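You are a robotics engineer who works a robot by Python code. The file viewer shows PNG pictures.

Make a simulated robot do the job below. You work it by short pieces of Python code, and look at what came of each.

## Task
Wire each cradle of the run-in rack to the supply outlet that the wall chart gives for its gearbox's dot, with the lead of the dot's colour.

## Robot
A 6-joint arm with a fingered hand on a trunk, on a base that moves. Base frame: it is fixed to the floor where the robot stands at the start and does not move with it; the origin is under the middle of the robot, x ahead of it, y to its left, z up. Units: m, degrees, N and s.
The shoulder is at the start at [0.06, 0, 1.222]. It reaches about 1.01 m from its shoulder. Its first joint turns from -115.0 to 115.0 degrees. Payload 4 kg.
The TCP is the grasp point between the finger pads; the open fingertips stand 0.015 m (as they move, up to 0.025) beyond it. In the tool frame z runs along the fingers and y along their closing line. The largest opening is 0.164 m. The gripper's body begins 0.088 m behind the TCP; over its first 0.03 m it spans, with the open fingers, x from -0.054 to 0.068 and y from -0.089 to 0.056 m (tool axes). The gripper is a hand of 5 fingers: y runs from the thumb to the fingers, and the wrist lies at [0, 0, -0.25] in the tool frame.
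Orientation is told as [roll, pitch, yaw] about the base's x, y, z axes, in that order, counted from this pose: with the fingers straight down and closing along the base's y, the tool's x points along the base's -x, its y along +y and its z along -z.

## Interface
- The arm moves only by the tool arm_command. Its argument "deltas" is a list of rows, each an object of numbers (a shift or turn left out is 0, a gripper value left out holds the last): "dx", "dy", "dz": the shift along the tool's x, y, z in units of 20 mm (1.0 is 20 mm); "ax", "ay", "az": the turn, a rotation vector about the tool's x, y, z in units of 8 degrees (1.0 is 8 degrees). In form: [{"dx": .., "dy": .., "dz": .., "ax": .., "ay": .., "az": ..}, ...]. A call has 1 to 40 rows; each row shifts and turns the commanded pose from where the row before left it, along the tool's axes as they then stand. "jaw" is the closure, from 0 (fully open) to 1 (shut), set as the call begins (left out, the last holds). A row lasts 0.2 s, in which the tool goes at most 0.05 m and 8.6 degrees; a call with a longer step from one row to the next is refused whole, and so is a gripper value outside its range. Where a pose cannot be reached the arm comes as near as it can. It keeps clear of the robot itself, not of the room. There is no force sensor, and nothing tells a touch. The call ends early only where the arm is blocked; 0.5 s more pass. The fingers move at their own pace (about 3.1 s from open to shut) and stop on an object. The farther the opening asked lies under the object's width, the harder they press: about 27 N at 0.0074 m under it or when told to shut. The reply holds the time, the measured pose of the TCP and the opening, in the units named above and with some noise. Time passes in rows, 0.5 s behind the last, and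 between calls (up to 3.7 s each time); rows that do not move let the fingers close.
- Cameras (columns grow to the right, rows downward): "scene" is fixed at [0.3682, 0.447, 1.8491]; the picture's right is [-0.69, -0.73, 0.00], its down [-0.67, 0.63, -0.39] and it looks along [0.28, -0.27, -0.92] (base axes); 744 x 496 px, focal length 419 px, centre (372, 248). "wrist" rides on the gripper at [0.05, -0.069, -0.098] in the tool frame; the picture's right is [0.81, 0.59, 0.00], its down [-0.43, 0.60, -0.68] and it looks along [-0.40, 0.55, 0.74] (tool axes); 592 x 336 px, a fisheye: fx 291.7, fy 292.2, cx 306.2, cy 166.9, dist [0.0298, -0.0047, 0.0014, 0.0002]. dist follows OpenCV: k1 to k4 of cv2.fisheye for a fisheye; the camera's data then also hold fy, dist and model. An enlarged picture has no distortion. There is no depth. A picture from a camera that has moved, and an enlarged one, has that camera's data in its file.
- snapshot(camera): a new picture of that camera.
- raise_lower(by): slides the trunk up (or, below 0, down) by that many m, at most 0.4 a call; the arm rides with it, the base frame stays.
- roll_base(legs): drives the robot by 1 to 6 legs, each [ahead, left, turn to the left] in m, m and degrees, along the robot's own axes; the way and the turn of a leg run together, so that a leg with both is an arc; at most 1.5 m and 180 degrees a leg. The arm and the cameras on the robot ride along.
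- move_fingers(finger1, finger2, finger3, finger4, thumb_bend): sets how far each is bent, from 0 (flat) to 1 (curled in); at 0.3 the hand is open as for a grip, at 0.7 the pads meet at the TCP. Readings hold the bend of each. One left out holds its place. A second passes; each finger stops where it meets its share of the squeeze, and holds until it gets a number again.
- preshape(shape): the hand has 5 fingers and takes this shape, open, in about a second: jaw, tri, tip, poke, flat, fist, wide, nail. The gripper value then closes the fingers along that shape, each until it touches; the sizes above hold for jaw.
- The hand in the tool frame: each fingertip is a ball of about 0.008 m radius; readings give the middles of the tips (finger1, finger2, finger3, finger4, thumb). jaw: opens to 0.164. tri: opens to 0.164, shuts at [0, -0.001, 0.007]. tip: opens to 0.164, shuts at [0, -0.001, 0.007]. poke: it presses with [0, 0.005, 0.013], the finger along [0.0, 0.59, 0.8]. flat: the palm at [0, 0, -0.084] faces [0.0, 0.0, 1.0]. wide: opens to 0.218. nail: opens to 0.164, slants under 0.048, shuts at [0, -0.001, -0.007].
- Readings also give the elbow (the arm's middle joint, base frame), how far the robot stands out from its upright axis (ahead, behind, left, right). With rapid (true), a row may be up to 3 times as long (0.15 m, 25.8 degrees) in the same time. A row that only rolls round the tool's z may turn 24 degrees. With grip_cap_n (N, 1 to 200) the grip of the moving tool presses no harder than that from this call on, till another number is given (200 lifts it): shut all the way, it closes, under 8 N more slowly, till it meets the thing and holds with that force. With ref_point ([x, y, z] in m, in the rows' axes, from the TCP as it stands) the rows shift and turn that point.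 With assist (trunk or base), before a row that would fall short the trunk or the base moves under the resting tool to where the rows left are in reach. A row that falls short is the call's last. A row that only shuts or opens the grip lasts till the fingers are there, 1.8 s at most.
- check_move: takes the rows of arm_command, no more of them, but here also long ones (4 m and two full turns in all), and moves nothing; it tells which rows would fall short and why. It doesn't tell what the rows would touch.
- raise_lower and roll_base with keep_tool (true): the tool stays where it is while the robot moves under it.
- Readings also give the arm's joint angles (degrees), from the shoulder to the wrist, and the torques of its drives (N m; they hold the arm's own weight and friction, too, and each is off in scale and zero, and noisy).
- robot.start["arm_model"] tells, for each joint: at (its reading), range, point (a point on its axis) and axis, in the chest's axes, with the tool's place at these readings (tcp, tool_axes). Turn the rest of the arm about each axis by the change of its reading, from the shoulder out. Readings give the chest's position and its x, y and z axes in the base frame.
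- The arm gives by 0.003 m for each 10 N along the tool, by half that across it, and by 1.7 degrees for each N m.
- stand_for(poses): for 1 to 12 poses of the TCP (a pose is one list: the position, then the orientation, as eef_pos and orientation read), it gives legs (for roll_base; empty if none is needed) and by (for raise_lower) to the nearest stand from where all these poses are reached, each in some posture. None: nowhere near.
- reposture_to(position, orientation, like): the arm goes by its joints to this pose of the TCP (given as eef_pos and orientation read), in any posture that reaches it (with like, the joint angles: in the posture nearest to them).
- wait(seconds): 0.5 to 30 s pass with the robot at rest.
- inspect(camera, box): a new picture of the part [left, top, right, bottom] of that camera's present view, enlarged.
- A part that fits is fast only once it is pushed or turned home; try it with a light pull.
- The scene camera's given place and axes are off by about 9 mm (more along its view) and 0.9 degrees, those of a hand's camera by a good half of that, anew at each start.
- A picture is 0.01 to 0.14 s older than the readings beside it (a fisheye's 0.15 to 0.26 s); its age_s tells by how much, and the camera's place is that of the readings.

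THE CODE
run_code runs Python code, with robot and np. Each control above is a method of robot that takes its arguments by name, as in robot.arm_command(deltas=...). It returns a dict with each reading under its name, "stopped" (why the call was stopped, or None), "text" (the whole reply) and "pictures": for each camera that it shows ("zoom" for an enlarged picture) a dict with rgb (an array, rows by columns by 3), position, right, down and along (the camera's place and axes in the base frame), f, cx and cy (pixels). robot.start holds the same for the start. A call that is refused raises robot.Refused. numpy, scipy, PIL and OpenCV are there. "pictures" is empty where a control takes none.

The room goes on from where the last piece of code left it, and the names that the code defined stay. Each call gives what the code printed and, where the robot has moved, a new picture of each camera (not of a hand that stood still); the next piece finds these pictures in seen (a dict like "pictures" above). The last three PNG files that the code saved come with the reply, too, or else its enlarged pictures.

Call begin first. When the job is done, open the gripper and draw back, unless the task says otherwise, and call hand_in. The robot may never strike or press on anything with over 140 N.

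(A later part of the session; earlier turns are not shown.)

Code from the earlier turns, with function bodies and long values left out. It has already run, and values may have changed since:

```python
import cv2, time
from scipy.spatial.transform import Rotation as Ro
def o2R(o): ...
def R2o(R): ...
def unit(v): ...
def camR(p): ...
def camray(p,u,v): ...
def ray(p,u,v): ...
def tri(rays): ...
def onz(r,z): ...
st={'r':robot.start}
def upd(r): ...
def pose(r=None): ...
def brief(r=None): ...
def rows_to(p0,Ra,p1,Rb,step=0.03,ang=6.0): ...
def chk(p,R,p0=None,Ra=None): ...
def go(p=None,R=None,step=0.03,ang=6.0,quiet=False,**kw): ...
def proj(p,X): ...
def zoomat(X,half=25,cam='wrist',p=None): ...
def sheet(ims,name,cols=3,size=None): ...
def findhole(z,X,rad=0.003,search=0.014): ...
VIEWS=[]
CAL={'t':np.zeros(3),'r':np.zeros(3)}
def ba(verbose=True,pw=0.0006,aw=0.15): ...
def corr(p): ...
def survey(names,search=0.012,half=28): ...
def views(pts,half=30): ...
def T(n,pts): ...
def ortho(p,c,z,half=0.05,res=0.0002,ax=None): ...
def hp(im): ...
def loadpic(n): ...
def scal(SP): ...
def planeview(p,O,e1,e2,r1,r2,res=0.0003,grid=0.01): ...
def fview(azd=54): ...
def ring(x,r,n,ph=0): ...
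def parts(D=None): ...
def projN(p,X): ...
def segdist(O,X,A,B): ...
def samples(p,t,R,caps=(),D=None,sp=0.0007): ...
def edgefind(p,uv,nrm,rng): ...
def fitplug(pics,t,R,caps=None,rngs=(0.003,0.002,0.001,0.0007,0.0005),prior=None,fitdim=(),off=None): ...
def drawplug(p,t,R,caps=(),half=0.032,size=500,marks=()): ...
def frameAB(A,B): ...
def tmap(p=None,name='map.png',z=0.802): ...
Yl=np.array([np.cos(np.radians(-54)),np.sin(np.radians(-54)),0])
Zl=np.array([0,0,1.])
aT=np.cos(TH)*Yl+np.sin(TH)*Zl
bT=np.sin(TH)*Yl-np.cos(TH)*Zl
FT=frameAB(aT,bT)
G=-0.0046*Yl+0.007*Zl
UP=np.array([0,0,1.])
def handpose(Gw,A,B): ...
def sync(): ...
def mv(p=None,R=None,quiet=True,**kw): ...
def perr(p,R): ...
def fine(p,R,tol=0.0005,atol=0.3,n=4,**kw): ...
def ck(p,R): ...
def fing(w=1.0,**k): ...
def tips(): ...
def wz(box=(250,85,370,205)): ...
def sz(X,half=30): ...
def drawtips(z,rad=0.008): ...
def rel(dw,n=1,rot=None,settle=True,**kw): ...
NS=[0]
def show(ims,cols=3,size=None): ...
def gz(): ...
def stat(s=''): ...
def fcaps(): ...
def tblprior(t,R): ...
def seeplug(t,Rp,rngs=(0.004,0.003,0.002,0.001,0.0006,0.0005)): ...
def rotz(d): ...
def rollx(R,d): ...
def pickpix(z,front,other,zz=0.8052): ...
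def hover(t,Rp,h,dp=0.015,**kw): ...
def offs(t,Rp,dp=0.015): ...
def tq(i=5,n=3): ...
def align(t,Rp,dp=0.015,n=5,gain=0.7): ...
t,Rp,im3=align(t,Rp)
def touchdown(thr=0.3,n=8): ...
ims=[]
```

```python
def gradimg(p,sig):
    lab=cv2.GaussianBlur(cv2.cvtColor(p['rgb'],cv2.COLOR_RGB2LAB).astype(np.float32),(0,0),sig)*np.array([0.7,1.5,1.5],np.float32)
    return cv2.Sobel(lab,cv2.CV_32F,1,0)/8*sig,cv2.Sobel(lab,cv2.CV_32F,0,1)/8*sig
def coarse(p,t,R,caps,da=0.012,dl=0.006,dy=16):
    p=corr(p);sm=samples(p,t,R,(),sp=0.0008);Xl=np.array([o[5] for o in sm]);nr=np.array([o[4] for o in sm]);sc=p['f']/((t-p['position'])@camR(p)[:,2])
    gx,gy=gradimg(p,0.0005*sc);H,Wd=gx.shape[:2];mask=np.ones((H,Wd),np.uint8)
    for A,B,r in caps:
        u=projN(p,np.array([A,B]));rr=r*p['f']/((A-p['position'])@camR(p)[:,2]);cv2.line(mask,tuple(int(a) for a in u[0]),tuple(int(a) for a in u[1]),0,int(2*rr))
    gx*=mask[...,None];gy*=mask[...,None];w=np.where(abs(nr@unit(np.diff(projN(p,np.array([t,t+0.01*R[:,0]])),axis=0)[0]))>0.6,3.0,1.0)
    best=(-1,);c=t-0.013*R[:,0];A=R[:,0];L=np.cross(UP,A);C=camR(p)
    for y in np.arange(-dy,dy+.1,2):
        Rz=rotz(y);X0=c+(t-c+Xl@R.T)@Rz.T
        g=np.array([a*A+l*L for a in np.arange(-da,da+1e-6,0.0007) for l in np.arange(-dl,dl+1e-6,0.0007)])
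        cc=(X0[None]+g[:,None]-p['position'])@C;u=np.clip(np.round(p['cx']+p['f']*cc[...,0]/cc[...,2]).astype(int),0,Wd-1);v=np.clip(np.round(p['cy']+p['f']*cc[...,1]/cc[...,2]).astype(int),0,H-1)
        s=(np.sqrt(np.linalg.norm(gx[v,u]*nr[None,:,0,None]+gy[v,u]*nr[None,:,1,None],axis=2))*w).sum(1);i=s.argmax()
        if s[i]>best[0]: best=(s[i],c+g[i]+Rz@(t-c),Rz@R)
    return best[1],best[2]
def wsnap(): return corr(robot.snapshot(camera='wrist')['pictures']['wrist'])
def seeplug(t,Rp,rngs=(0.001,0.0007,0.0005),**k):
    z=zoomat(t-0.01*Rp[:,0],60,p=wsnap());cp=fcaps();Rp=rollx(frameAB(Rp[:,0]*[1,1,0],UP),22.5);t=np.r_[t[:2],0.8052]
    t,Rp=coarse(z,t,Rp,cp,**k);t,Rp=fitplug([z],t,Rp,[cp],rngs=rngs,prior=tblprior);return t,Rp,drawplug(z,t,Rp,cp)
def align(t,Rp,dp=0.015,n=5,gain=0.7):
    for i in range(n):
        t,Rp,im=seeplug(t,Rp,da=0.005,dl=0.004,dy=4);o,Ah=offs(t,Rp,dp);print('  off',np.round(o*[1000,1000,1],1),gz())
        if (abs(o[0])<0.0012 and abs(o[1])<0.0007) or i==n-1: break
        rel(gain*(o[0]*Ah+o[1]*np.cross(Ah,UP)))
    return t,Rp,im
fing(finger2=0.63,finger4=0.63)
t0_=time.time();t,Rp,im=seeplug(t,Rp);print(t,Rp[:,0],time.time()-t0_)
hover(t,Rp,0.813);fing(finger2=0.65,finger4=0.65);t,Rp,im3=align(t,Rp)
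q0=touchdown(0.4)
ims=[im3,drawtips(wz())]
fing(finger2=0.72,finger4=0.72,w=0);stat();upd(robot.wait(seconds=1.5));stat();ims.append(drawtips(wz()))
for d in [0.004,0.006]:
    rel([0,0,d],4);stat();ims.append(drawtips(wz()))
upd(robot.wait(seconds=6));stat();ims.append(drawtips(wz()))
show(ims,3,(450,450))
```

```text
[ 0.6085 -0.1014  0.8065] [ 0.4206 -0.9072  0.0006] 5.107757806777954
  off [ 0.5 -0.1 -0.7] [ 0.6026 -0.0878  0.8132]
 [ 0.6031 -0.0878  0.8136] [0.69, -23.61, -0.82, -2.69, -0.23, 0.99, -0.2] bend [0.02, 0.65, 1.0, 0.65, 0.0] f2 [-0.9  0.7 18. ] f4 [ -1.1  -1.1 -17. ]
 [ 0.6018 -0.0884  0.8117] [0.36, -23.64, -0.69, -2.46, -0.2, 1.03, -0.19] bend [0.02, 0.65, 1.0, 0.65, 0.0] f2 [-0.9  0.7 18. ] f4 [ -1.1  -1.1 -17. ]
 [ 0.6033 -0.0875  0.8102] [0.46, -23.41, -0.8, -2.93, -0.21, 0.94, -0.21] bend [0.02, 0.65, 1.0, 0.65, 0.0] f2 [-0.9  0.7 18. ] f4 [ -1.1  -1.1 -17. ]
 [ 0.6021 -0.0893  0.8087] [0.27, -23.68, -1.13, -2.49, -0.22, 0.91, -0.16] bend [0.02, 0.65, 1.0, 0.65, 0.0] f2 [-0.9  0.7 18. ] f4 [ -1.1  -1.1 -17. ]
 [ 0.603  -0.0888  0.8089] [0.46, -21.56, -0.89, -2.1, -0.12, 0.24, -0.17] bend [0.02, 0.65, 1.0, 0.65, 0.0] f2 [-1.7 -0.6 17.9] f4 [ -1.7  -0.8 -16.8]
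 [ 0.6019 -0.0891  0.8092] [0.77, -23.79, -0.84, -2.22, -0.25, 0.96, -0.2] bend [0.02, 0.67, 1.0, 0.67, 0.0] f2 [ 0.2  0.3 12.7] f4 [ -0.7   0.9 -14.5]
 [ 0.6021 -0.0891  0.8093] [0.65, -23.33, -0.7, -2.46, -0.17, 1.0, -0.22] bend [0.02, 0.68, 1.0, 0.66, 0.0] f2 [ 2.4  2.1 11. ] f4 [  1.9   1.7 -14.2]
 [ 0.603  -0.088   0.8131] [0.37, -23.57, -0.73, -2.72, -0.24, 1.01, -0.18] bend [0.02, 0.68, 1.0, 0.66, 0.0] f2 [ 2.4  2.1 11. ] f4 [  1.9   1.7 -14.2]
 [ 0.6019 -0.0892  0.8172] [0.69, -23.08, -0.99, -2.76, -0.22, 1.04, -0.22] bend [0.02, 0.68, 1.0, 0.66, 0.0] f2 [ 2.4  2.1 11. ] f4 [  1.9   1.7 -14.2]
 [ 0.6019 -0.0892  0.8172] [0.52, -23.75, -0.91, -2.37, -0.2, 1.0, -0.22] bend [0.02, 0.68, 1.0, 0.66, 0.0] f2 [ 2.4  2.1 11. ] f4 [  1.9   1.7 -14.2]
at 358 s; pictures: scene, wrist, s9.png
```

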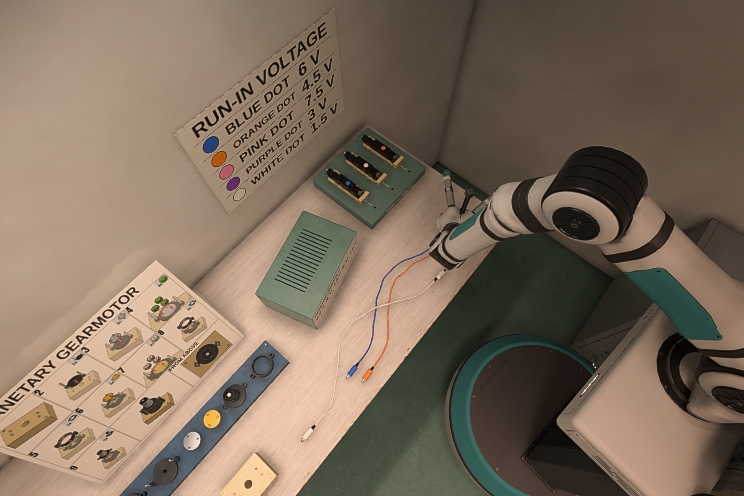

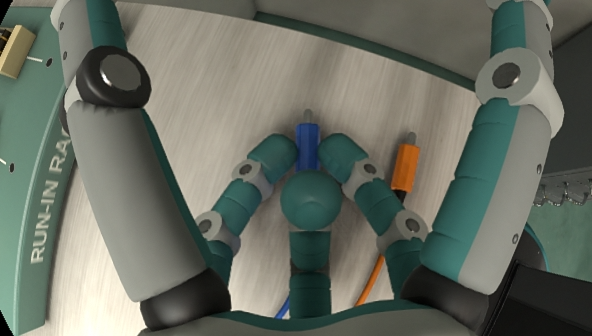

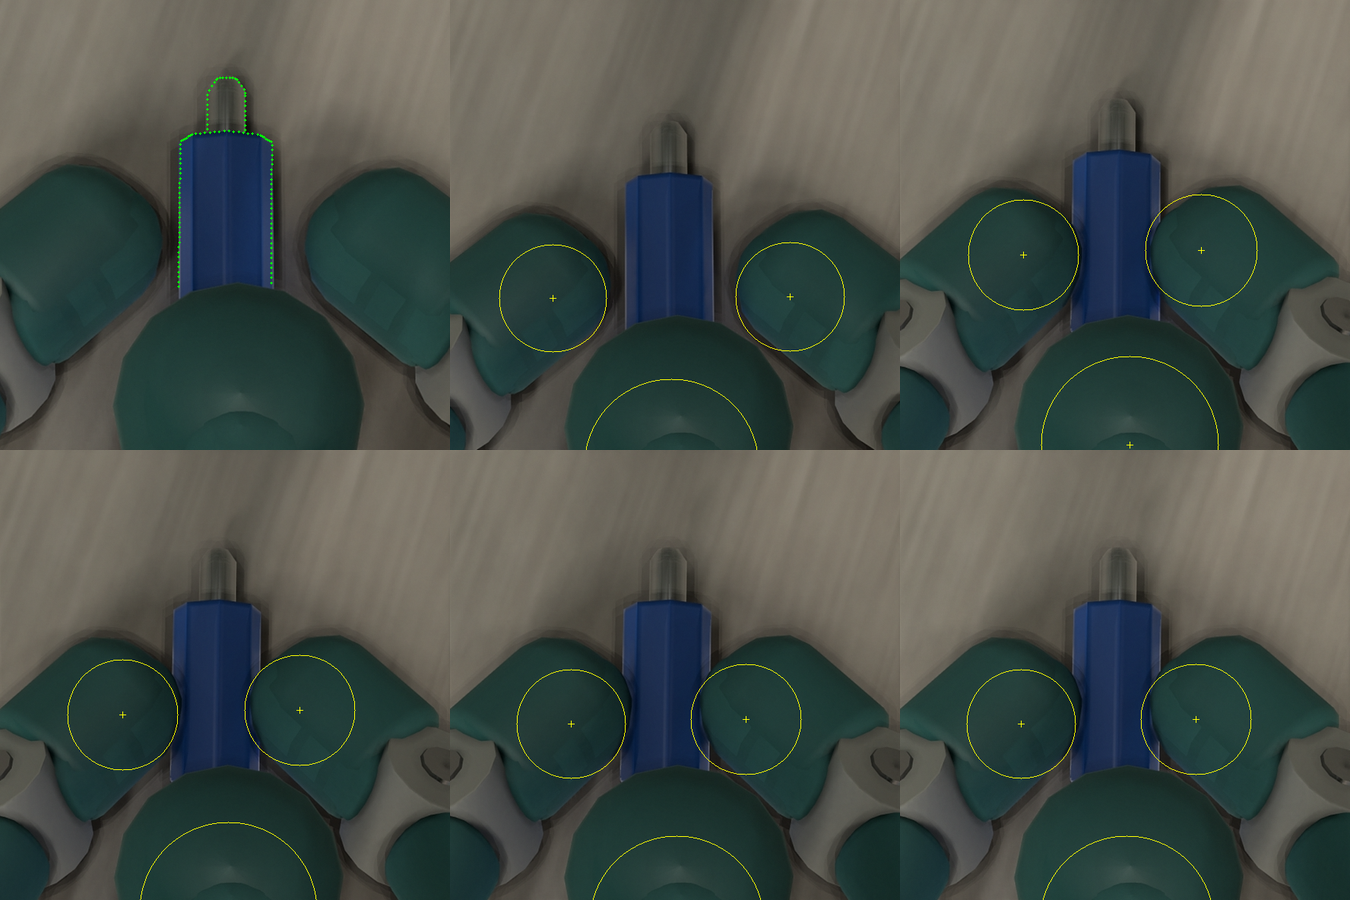

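```python
ts=[];rs=[]
for v in VIEWS:
    p,R=pose(v['r']);ts.append(R.T@(v['p']['position']-p));rs.append(R.T@camR(v['p']))
print(np.mean(ts,0),np.std(ts,0));CT=Ro.from_matrix(np.array(rs)).mean().as_matrix();print(CT,np.degrees(np.std([Ro.from_matrix(CT.T@r).as_rotvec() for r in rs],0)))
PT=0.0852*Yl+np.array([0,0,-0.098])
el=np.arcsin(CT[2,2]);al=-np.cos(el)*Yl+np.sin(el)*Zl;rt=np.cross(Zl,Yl);CT=np.array([rt,np.cross(al,rt),al]).T;print(CT)
def intool(z):
    q={k:v for k,v in z.items() if k not in('cor','lab')};C=CT@Ro.from_rotvec(CAL['r']).as_matrix()
    q['position']=PT+CT@CAL['t'];q['right'],q['down'],q['along']=C.T;q['cor']=True;return q
def tcaps():
    p,R=pose();return [(R.T@(a-p),R.T@(b-p),r) for a,b,r in fcaps()]
IH=[G+0.018*aT-0.003*bT,rollx(FT,22.5)]
def ihstr(t,R):
    a=FT.T@R[:,0];return f"front(a,b,c) {np.round((t-G)@FT*1000,1)} tip {np.round((t+0.009*R[:,0]-G)@FT*1000,1)} pitch {np.degrees(np.arctan2(a[1],a[0])):.1f} yaw {np.degrees(np.arcsin(a[2])):.1f}"
def inhand(rngs=(0.002,0.0012,0.0007,0.0005,0.0004)):
    z=intool(wz((260,90,360,190)));cp=tcaps();IH[:]=fitplug([z],IH[0],IH[1],[cp],rngs=rngs);print(ihstr(*IH));return drawplug(z,*IH,cp,half=0.022)
ims=[inhand()]
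for i in range(5):
    rel([0,0,0.012],6);stat();ims.append(inhand())
show(ims,3,(450,450))
```

```text
[ 0.0494 -0.0689 -0.0975] [0.0007 0.0011 0.0007]
[[ 0.8087 -0.433  -0.3983]
 [ 0.5883  0.5951  0.5475]
 [-0.     -0.677   0.7359]] [0.0833 0.0448 0.0785]
[[ 0.809  -0.4326 -0.398 ]
 [ 0.5878  0.5954  0.5477]
 [-0.     -0.677   0.7359]]
front(a,b,c) [17.  -0.4 -0.2] tip [26.  -0.2  0. ] pitch 1.7 yaw 1.3
 [ 0.6025 -0.0901  0.8291] [0.81, -23.55, -1.08, -3.0, -0.23, 0.99, -0.18] bend [0.02, 0.68, 1.0, 0.66, 0.0] f2 [ 2.4  2.1 11. ] f4 [  1.9   1.7 -14.2]
front(a,b,c) [17.1 -0.5 -0.2] tip [26.1  0.  -0. ] pitch 3.1 yaw 1.0
 [ 0.602  -0.0888  0.8407] [0.65, -22.97, -1.04, -2.92, -0.3, 1.03, -0.15] bend [0.02, 0.68, 1.0, 0.66, 0.0] f2 [ 2.4  2.1 11. ] f4 [  1.9   1.7 -14.2]
front(a,b,c) [18.4 -4.1 -0.2] tip [27.4 -3.2 -0. ] pitch 5.7 yaw 1.0
 [ 0.6015 -0.0893  0.8523] [0.59, -22.83, -0.7, -3.12, -0.24, 0.98, -0.21] bend [0.02, 0.68, 1.0, 0.66, 0.0] f2 [ 2.4  2.1 11. ] f4 [  1.9   1.7 -14.2]
front(a,b,c) [18.4 -3.4 -0.1] tip [27.3 -2.2  0.1] pitch 7.9 yaw 1.2
 [ 0.6027 -0.0895  0.8643] [0.66, -22.66, -1.13, -3.37, -0.35, 0.97, -0.22] bend [0.02, 0.68, 1.0, 0.66, 0.0] f2 [ 2.4  2.1 11. ] f4 [  1.9   1.7 -14.2]
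front(a,b,c) [17.6 -0.7 -0.1] tip [26.5  0.6  0.1] pitch 8.6 yaw 1.3
 [ 0.6023 -0.0885  0.8778] [0.26, -23.01, -0.69, -2.82, -0.22, 0.97, -0.25] bend [0.02, 0.68, 1.0, 0.66, 0.0] f2 [ 2.4  2.1 11. ] f4 [  2.    1.3 -13.6]
front(a,b,c) [17.3  0.8 -0.1] tip [26.1  2.5  0.1] pitch 10.8 yaw 1.3
at 368 s; pictures: scene, wrist, s10.png
```

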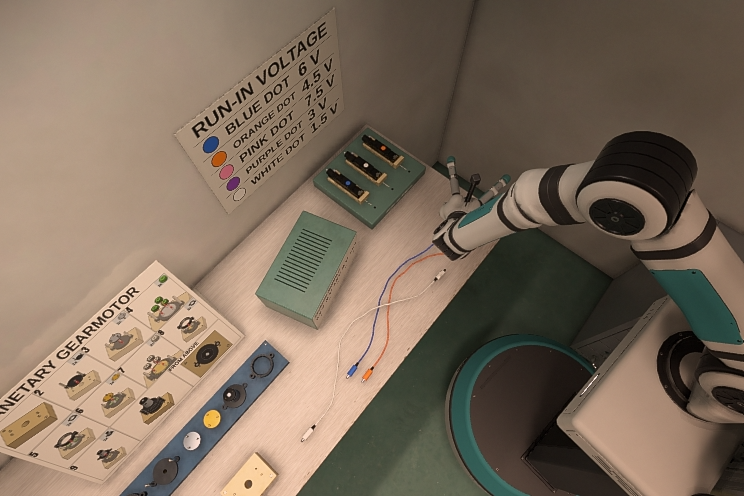

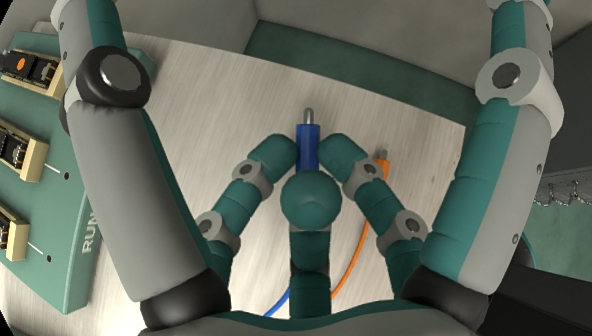

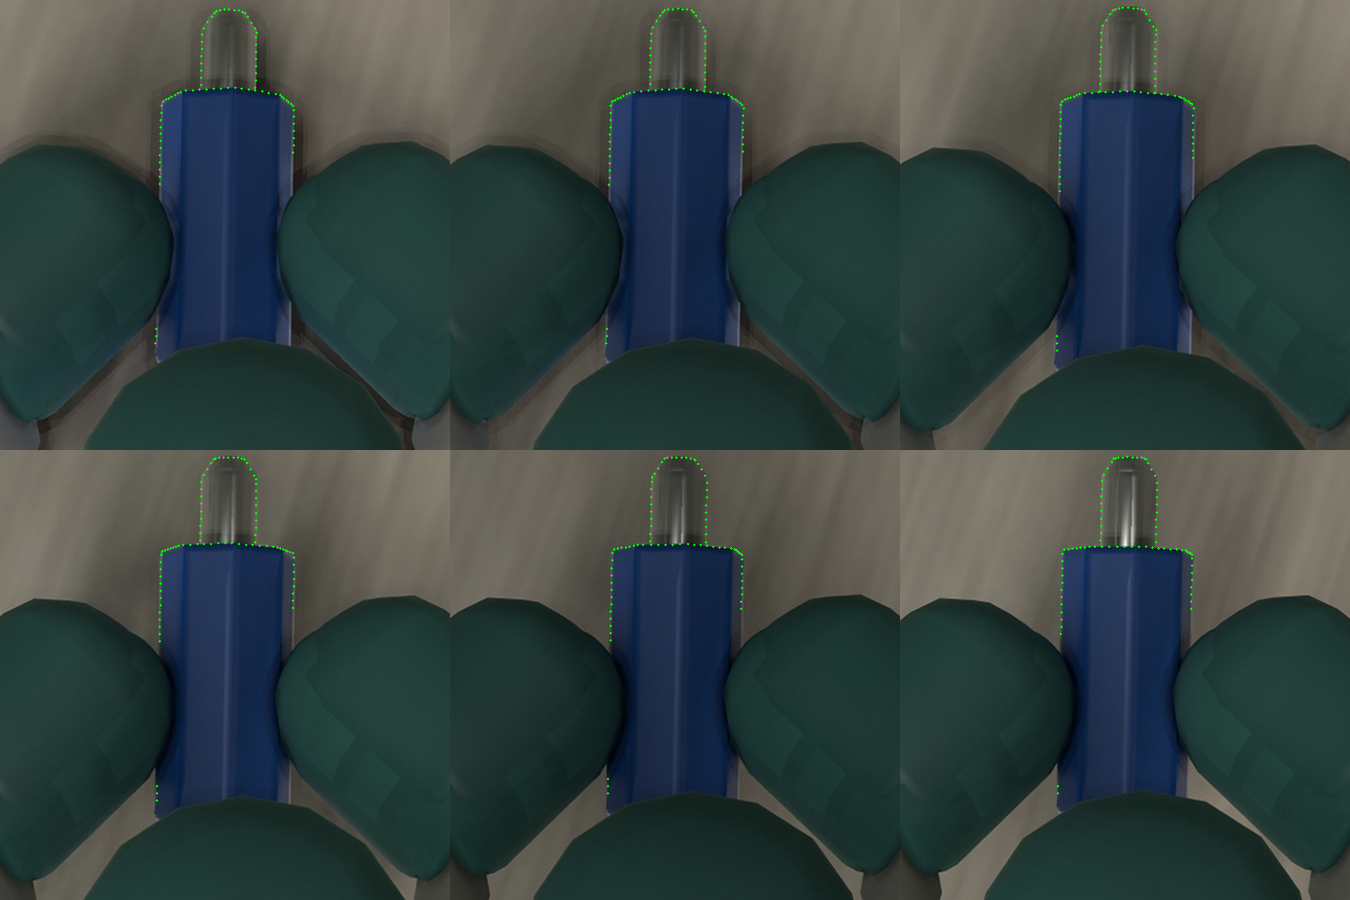

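```python
ims=[]
for i in range(3):
    upd(robot.wait(seconds=4));ims.append(inhand())
show(ims,3,(450,450))
```

```text
front(a,b,c) [17.3  0.8 -0.1] tip [26.1  2.4  0.1] pitch 10.7 yaw 1.3
front(a,b,c) [17.3  0.8 -0.1] tip [26.1  2.4  0.1] pitch 10.7 yaw 1.3
front(a,b,c) [17.3  0.7 -0.1] tip [26.2  2.4  0.1] pitch 10.9 yaw 1.3
at 380 s; pictures: scene, wrist, s11.png
```

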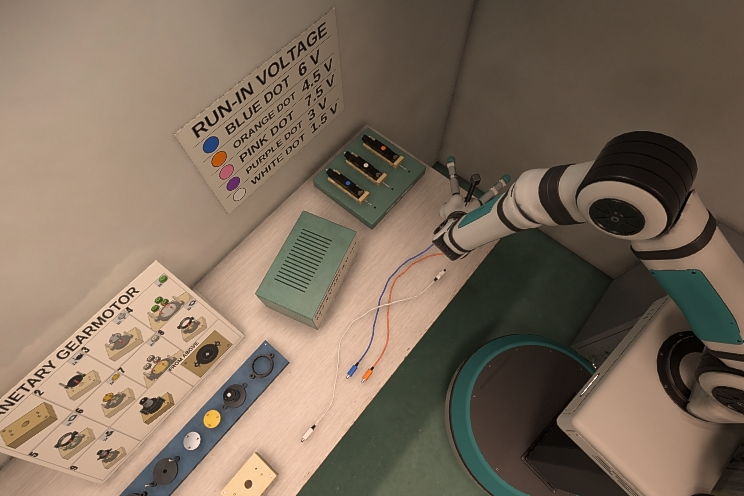

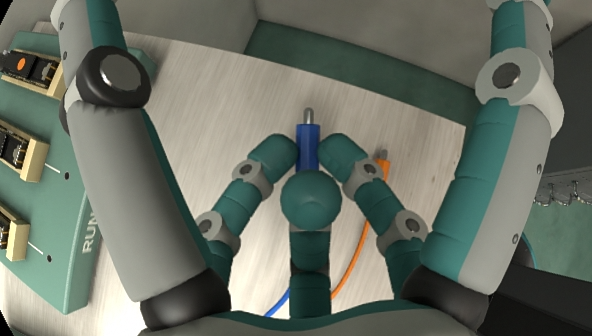

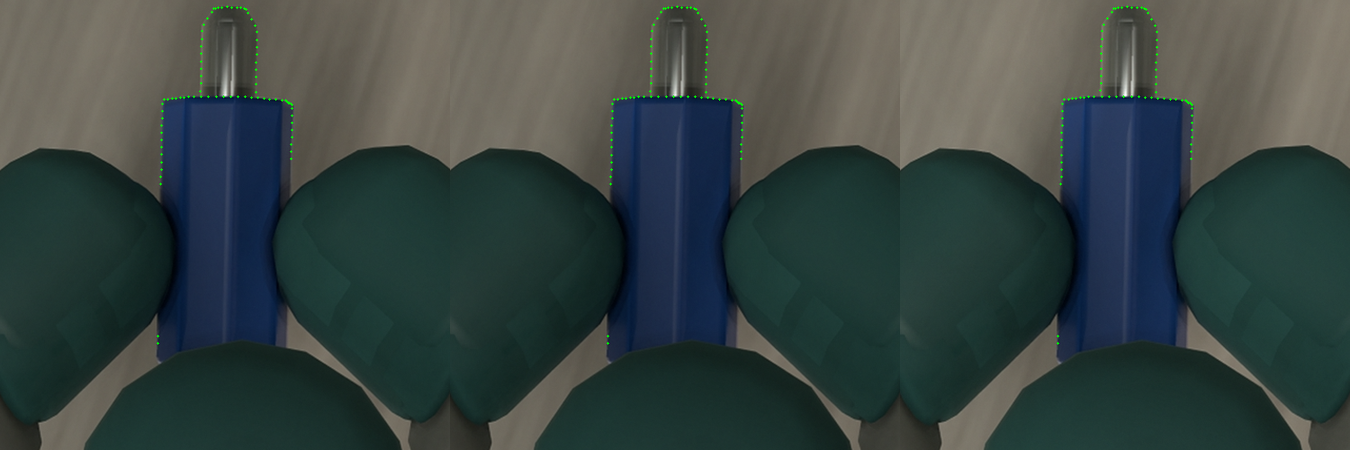

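```python
def curAB():
    p,R=pose();F=R@FT;return F[:,0],F[:,1]
def dirAB(azd,pit):
    h=np.array([np.cos(np.radians(azd)),np.sin(np.radians(azd)),0]);c,s=np.cos(np.radians(pit)),np.sin(np.radians(pit))
    return c*h-s*UP,s*h+c*UP
A,B=curAB();az0=np.degrees(np.arctan2(A[1],A[0]));g0=gz();print(az0,g0)
ims=[]
for pit in [15,30,45]:
    mv(*handpose(g0,*dirAB(az0,pit)),ang=2.0);upd(robot.wait(seconds=0.5));stat(pit);ims.append(inhand())
ims.append(sz(gz(),40)['rgb'][:,124:620])
show(ims,4,(450,450))
```

```text
-65.19320733960723 [ 0.6023 -0.0884  0.8778]
15 [ 0.6029 -0.0883  0.877 ] [0.61, -22.42, -0.8, -4.06, -0.27, 0.63, -0.2] bend [0.02, 0.69, 1.0, 0.68, 0.0] f2 [2.6 2.3 9.4] f4 [  2.1   1.1 -12.3]
front(a,b,c) [18.2 -2.4  0.4] tip [27.2 -1.4  0.1] pitch 6.2 yaw -2.1
30 [ 0.6008 -0.0884  0.8786] [0.41, -22.73, -0.73, -4.33, -0.22, 0.1, -0.22] bend [0.02, 0.69, 1.0, 0.68, 0.0] f2 [2.6 2.3 9.4] f4 [  2.1   1.1 -12.3]
front(a,b,c) [17.3 -1.   1. ] tip [24.5  4.5  1.4] pitch 37.0 yaw 2.5
45 [ 0.6026 -0.0878  0.8783] [0.34, -24.04, -0.79, -5.26, -0.06, -0.13, -0.18] bend [0.02, 0.69, 1.0, 0.68, 0.0] f2 [2.6 2.3 9.4] f4 [  2.1   1.1 -12.3]
front(a,b,c) [20.1 -5.1  0. ] tip [27.6 -0.1  0.4] pitch 33.7 yaw 2.4
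at 388 s; pictures: scene, wrist, s12.png
```

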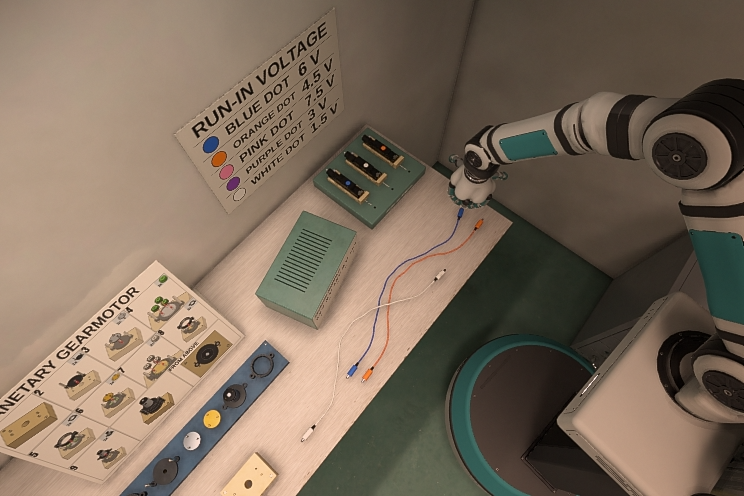

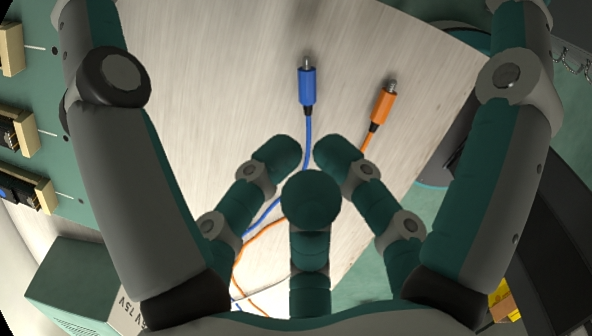

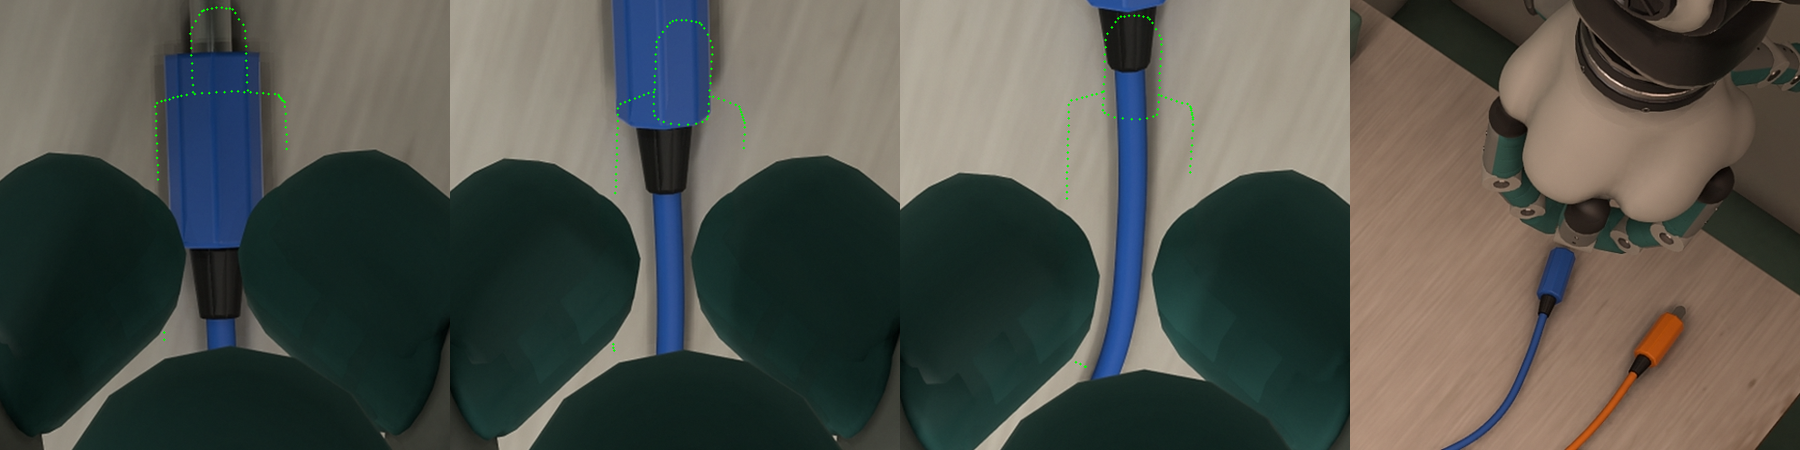

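```python
mv([0.6,-0.06,0.96],o2R([0,0,20]))
fing(finger2=0.3,finger4=0.3);fing(finger3=0.3,w=2)
upd(robot.preshape(shape='nail'));upd(robot.arm_command(deltas=[{}]*12,jaw=0.82,grip_cap_n=200));print(st['r']['fingertips'])
fing(finger2=0.2,finger3=0.2,w=2);print(st['r']['fingertips'])
fing(finger1=0.6,finger4=0.6,w=2);print(st['r']['fingertips'])
ims=[wz((200,60,420,280))['rgb']]
for b in [0.62,0.64]:
    r=upd(robot.move_fingers(thumb_bend=b));print(r['time_s'],r['fingertips'][4]);upd(robot.wait(seconds=1));print(st['r']['fingertips'][4])
ims+=[wz((200,60,420,280))['rgb']]
show(ims)
```

```text
[[0.113, -0.0361, -0.0104], [0.0135, 0.0182, -0.0064], [-0.0121, 0.018, -0.008], [-0.1121, -0.0355, -0.0089], [0.0003, -0.0233, -0.0069]]
[[0.113, -0.0361, -0.0104], [0.0603, 0.0821, -0.0001], [-0.0601, 0.0807, 0.0014], [-0.1121, -0.0355, -0.0089], [0.0003, -0.0233, -0.0069]]
[[0.0266, -0.0085, 0.0058], [0.0603, 0.0832, 0.0002], [-0.0612, 0.0828, 0.0002], [-0.0267, -0.0089, 0.0069], [0.0003, -0.0233, -0.0069]]
408.5 [0.0001, -0.0241, 0.0064]
[-0.0007, -0.024, 0.0071]
410.4 [0.0005, -0.0196, 0.0059]
[0.0005, -0.0196, 0.0059]
at 411 s; pictures: scene, wrist, s13.png
```

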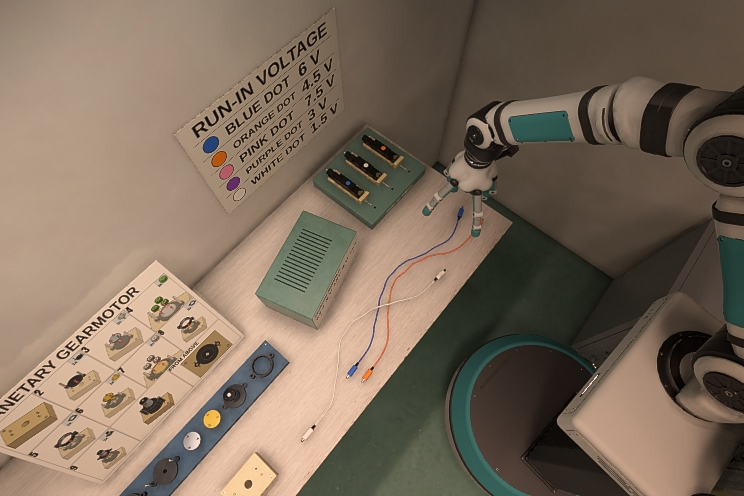

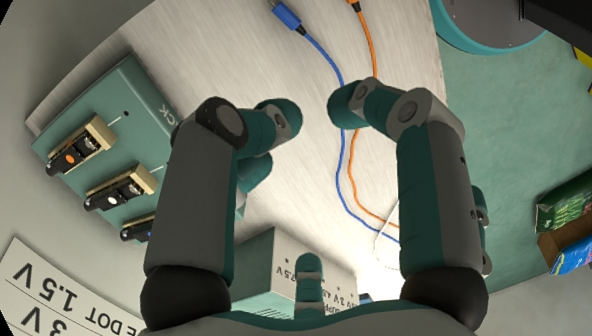

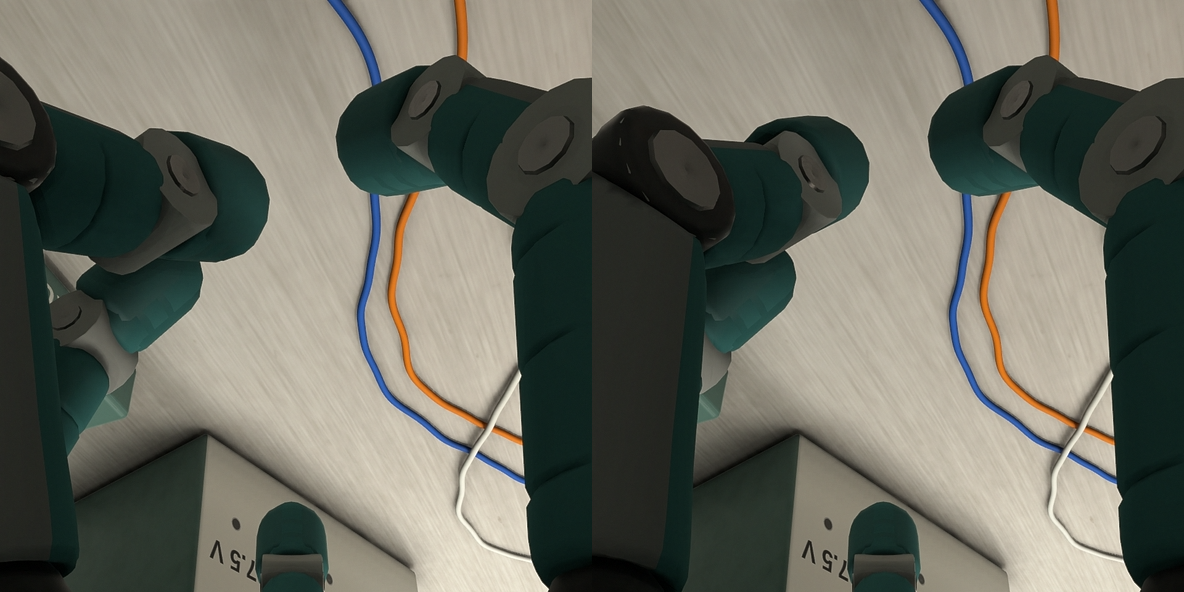

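```python
AZ=[-18,54,126,198,270];ER=[np.array([np.cos(np.radians(a)),np.sin(np.radians(a)),0]) for a in AZ]
def links(T=None):
    T=np.array(st['r']['fingertips']) if T is None else T;out=[]
    for i in range(5):
        e=ER[i];r=T[i]@e;z=T[i][2]
        if z<-0.003 and r<0.06: j2=(0.050+0.5*r,-0.039);j3=(r+0.021,-0.012)
        else:
            xs=[0.0,0.016,0.049,0.09,0.117]
            j2=(np.interp(r,xs,[0.041,0.048,0.062,0.076,0.080]),np.interp(r,xs,[-.038,-.038,-.041,-.047,-.054]))
            j3=(np.interp(r,xs,[0.019,0.031,0.059,0.087,0.104]),np.interp(r,xs,[-.008,-.007,-.010,-.013,-.028]))
        out.append([0.043*e+[0,0,-0.088],j2[0]*e+[0,0,j2[1]],j3[0]*e+[0,0,j3[1]],T[i]])
    return out
def tcaps():
    return [c for L in links() for c in((L[0],L[1],0.011),(L[1],L[2],0.0105),(L[2],L[3],0.0105))]
def fcaps():
    p,R=pose();return [(p+R@a,p+R@b,r) for a,b,r in tcaps()]
aT=np.array([0,-1.,0]);bT=np.array([0,0,-1.]);FT=frameAB(aT,bT);G=np.array([0,-0.0046,0.007])
def tips(): print('bend',st['r']['bend'],np.round(1000*np.array(st['r']['fingertips']),1).tolist())
def posture():
    upd(robot.preshape(shape='nail'));upd(robot.arm_command(deltas=[{}]*12,jaw=0.85))
    fing(finger2=0.1,finger3=0.1,w=1);fing(finger1=0.58,finger4=0.58,w=1.5);tips()
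posture()
z=robot.inspect(camera='scene',box=[420,195,510,255])['pictures']['zoom']
def scenefind(z,front,back):
    t,Rp=pickpix(z,front,back);t,Rp=coarse(z,t,Rp,[],da=0.006,dl=0.004,dy=10);return fitplug([z],t,Rp,rngs=(0.001,0.001),prior=tblprior)
show([z['rgb']])
```

```text
bend [0.57, 0.11, 0.1, 0.57, 0.56] [[33.1, -10.5, 7.5], [66.5, 92.4, -8.8], [-67.4, 92.0, -7.7], [-33.3, -11.0, 6.6], [-0.6, -20.0, -8.8]]
at 422 s; pictures: scene, wrist, s14.png
```

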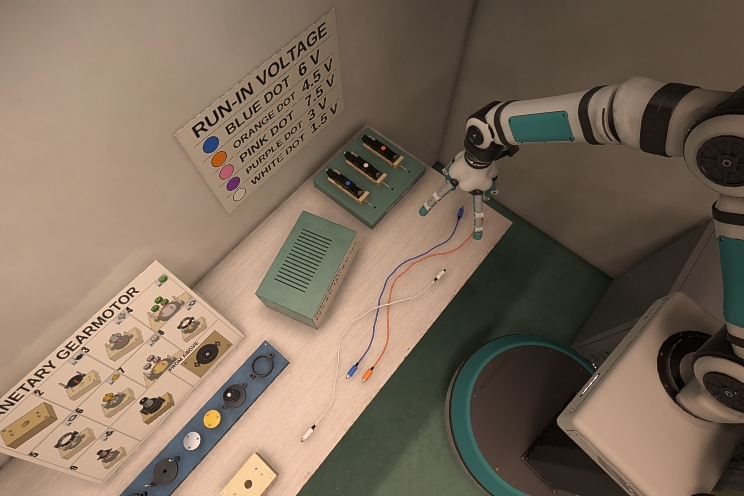

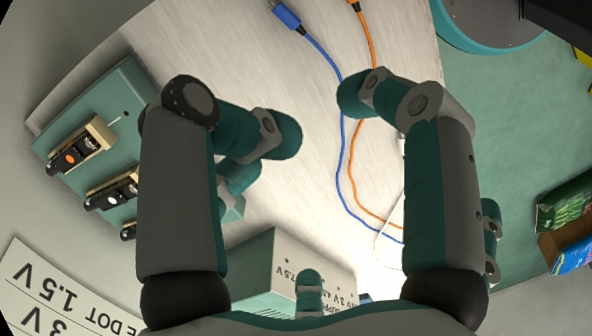

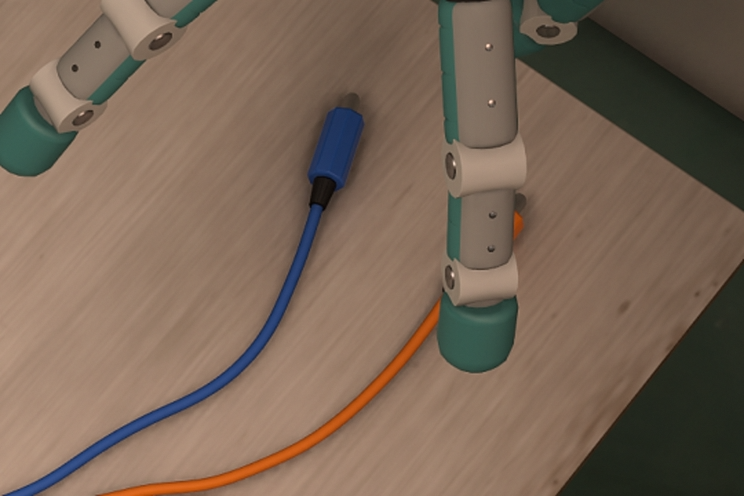

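```python
t,Rp=scenefind(z,(346,112),(320,200));print(t,Rp[:,0])
hover(t,Rp,0.835);t,Rp,im=seeplug(t,Rp,da=0.005,dl=0.004,dy=6);print(t,Rp[:,0])
hover(t,Rp,0.822);fing(finger1=0.63,finger4=0.63);t,Rp,im2=align(t,Rp);print(t,Rp[:,0])
show([im,im2,sz(gz(),30)['rgb']])
```

```text
[ 0.6129 -0.1103  0.8052] [ 0.4474 -0.8943  0.0003]
[ 0.614  -0.1087  0.8052] [ 0.4628 -0.8847 -0.0555]
  off [ 0.3  4.1 -1.1] [ 0.6091 -0.0952  0.8234]
  off [-1.1  1.4 -0.5] [ 0.6078 -0.0964  0.8235]
  off [-1.   1.3 -0.5] [ 0.6074 -0.0963  0.8236]
  off [ 1.1 -1.2 -0.2] [ 0.6053 -0.0967  0.8233]
  off [ 0.7  0.2 -0.5] [ 0.6059 -0.0964  0.8224]
[ 0.613  -0.1104  0.8052] [ 0.4575 -0.8886 -0.0338]
at 432 s; pictures: scene, wrist
```

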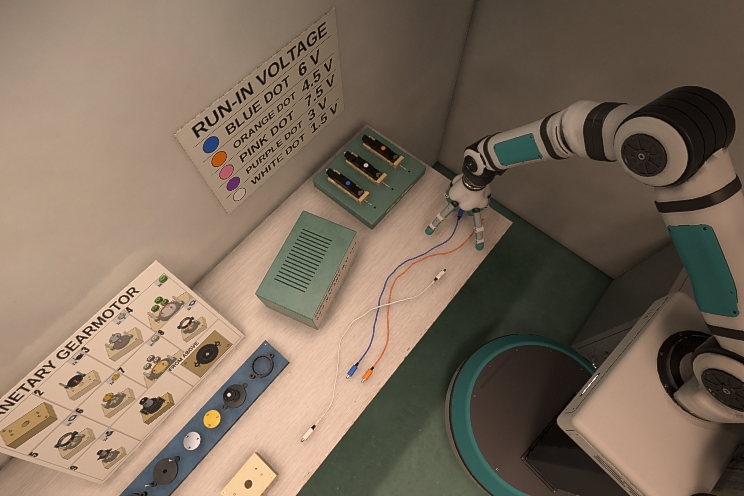

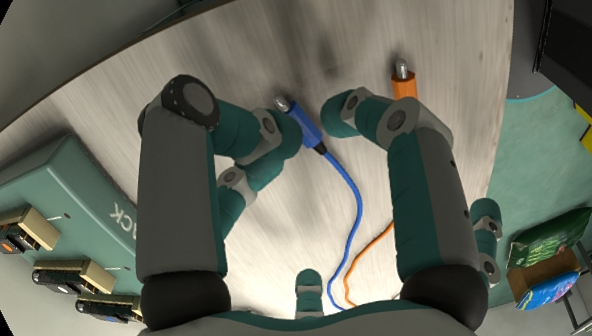

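```python
def show(ims,cols=3,size=(480,480)):
    ims=[i[:, (i.shape[1]-i.shape[0])//2:(i.shape[1]+i.shape[0])//2] if i.shape[1]>i.shape[0] else i for i in ims]
    if size[0]*min(cols,len(ims))>1800: size=(1800//cols,1800//cols)
    NS[0]+=1;sheet(ims,f's{NS[0]}.png',cols,size)
def tqs(n=3): return np.mean([upd(robot.wait(seconds=0.5))['joint torques'] for _ in range(n)],0)
def stat(s=''): print(s,np.round(gz(),4),st['r']['joint torques'],end=' ');tips()
rel([0,0,-0.009],3,grip_cap_n=12);stat()
q0=tqs(4)
for i in range(9):
    rel([0,0,-0.0012]);q=tqs(3)-q0;print(np.round(gz(),4),np.round(q,2),np.round(1000*np.array(st['r']['fingertips'])[[0,3,4]],1).tolist())
    if q[1]+q[3]>2.0: break
t,Rp,im=seeplug(t,Rp,da=0.004,dl=0.003,dy=4);print(offs(t,Rp)[0]*[1000,1000,1])
ims=[im,wz()['rgb'],sz(gz(),25)['rgb']]
show(ims)
```

```text
[ 0.6045 -0.0981  0.8144] [0.69, -25.1, -0.83, -4.68, 0.04, -0.01, -0.24] bend [0.63, 0.11, 0.1, 0.63, 0.56] [[21.0, -7.2, 6.1], [66.5, 92.4, -8.8], [-67.4, 92.0, -7.7], [-20.7, -7.6, 6.5], [0.3, -21.1, -8.3]]
[ 0.6049 -0.0972  0.8145] [-0.27 -0.24  0.07 -0.06 -0.01 -0.05 -0.01] [[21.0, -7.2, 6.1], [-20.7, -7.6, 6.5], [0.3, -21.1, -8.3]]
[ 0.6058 -0.0981  0.8119] [-0.04 -0.08 -0.11  0.05  0.01  0.02 -0.01] [[21.0, -7.2, 6.1], [-20.7, -7.6, 6.5], [0.3, -21.1, -8.3]]
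[ 0.6058 -0.0981  0.8119] [-0.04 -0.   -0.18 -0.06  0.01  0.01  0.  ] [[21.0, -7.2, 6.1], [-20.7, -7.6, 6.5], [0.3, -21.1, -8.3]]
[ 0.6062 -0.0978  0.8102] [-0.21 -0.36  0.02 -0.1   0.01 -0.01 -0.02] [[21.0, -7.2, 6.1], [-20.7, -7.6, 6.5], [0.3, -21.1, -8.3]]
[ 0.606  -0.0981  0.8093] [-0.26  1.46 -0.01  0.38  0.04 -0.33 -0.01] [[19.8, -7.0, 7.0], [-21.9, -8.3, 7.8], [0.3, -21.1, -8.3]]
[ 0.6064 -0.098   0.8093] [-0.44  1.69 -0.1  -0.04  0.15 -0.51 -0.04] [[21.2, -7.0, 7.1], [-21.9, -8.3, 7.8], [0.3, -21.1, -8.3]]
[ 0.6066 -0.0972  0.8077] [-0.07  2.36  0.09  1.65  0.03  0.08 -0.01] [[21.9, -5.4, 6.6], [-20.1, -4.1, 5.6], [0.3, -21.1, -8.3]]
[-2.2798 -0.1519 -0.6579]
at 453 s; pictures: scene, wrist, s16.png
```

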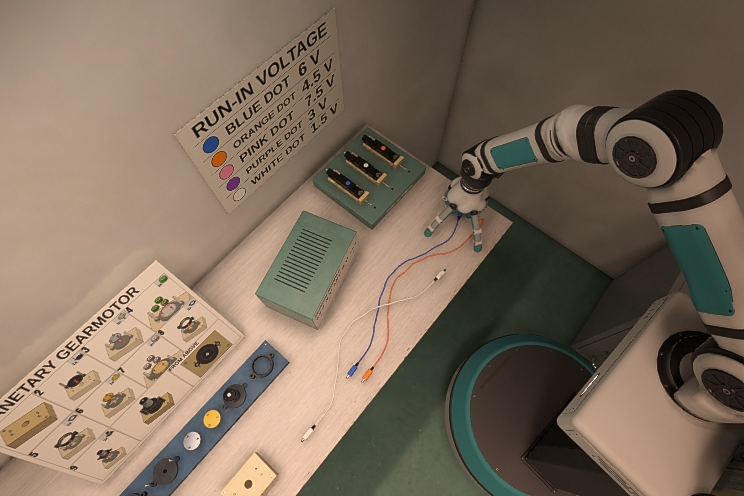

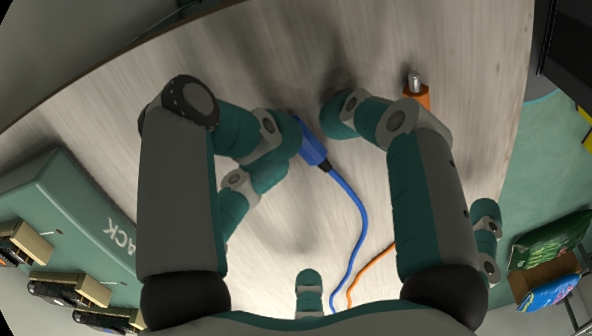

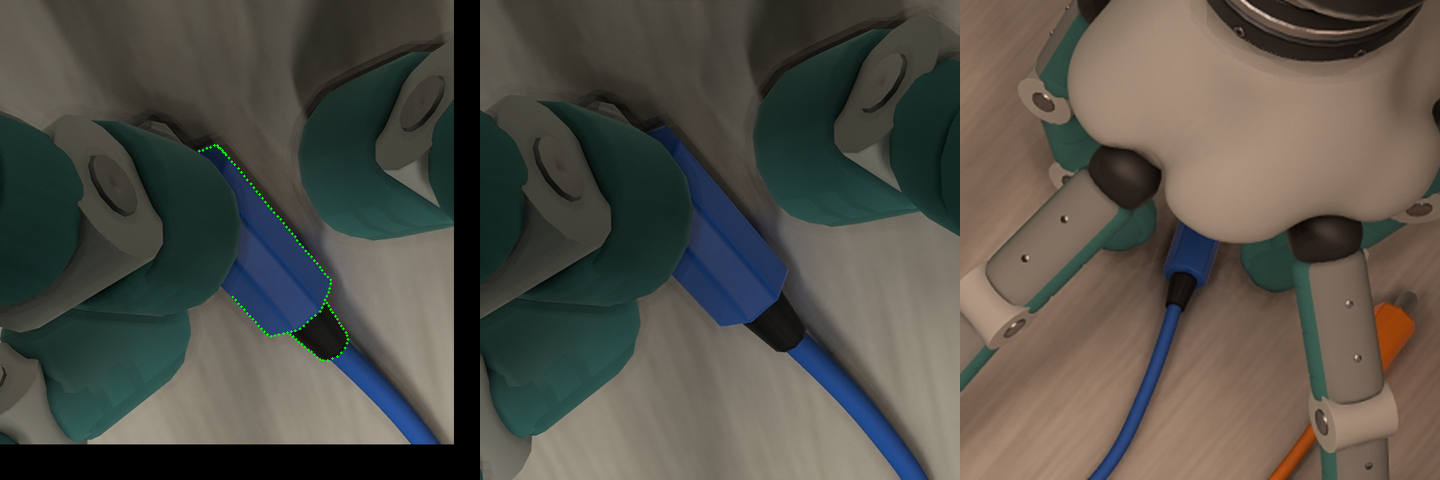

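```python
fing(finger1=0.72,finger4=0.72,w=2);stat();ims=[wz()['rgb'],sz(gz(),25)['rgb']]
rel([0,0,0.008],4);stat();ims+=[wz()['rgb'],sz(gz(),25)['rgb']]
rel([0,0,0.012],6);stat();ims+=[wz()['rgb'],sz(gz(),25)['rgb']]
show(ims[0::2]+ims[1::2])
```

```text
[ 0.6088 -0.0974  0.8093] [0.21, -20.7, -0.77, -2.54, 0.17, 0.18, -0.27] bend [0.66, 0.11, 0.1, 0.69, 0.56] [[16.2, -4.0, 6.9], [66.5, 92.4, -8.8], [-67.4, 92.0, -7.7], [-10.1, -2.6, 7.8], [0.3, -21.1, -8.3]]
 [ 0.6058 -0.0967  0.8145] [0.36, -24.55, -0.26, -4.6, 0.06, -0.04, -0.2] bend [0.65, 0.11, 0.1, 0.69, 0.56] [[16.2, -5.2, 8.3], [66.5, 92.4, -8.8], [-67.4, 92.0, -7.7], [-10.0, -2.1, 7.2], [0.3, -21.1, -8.3]]
 [ 0.6057 -0.0966  0.8254] [0.38, -24.52, -0.85, -4.55, 0.06, -0.03, -0.24] bend [0.65, 0.11, 0.1, 0.69, 0.56] [[16.2, -5.2, 8.3], [66.5, 92.4, -8.8], [-67.4, 92.0, -7.7], [-10.0, -2.1, 7.2], [0.3, -21.1, -8.3]]
at 460 s; pictures: scene, wrist, s17.png
```

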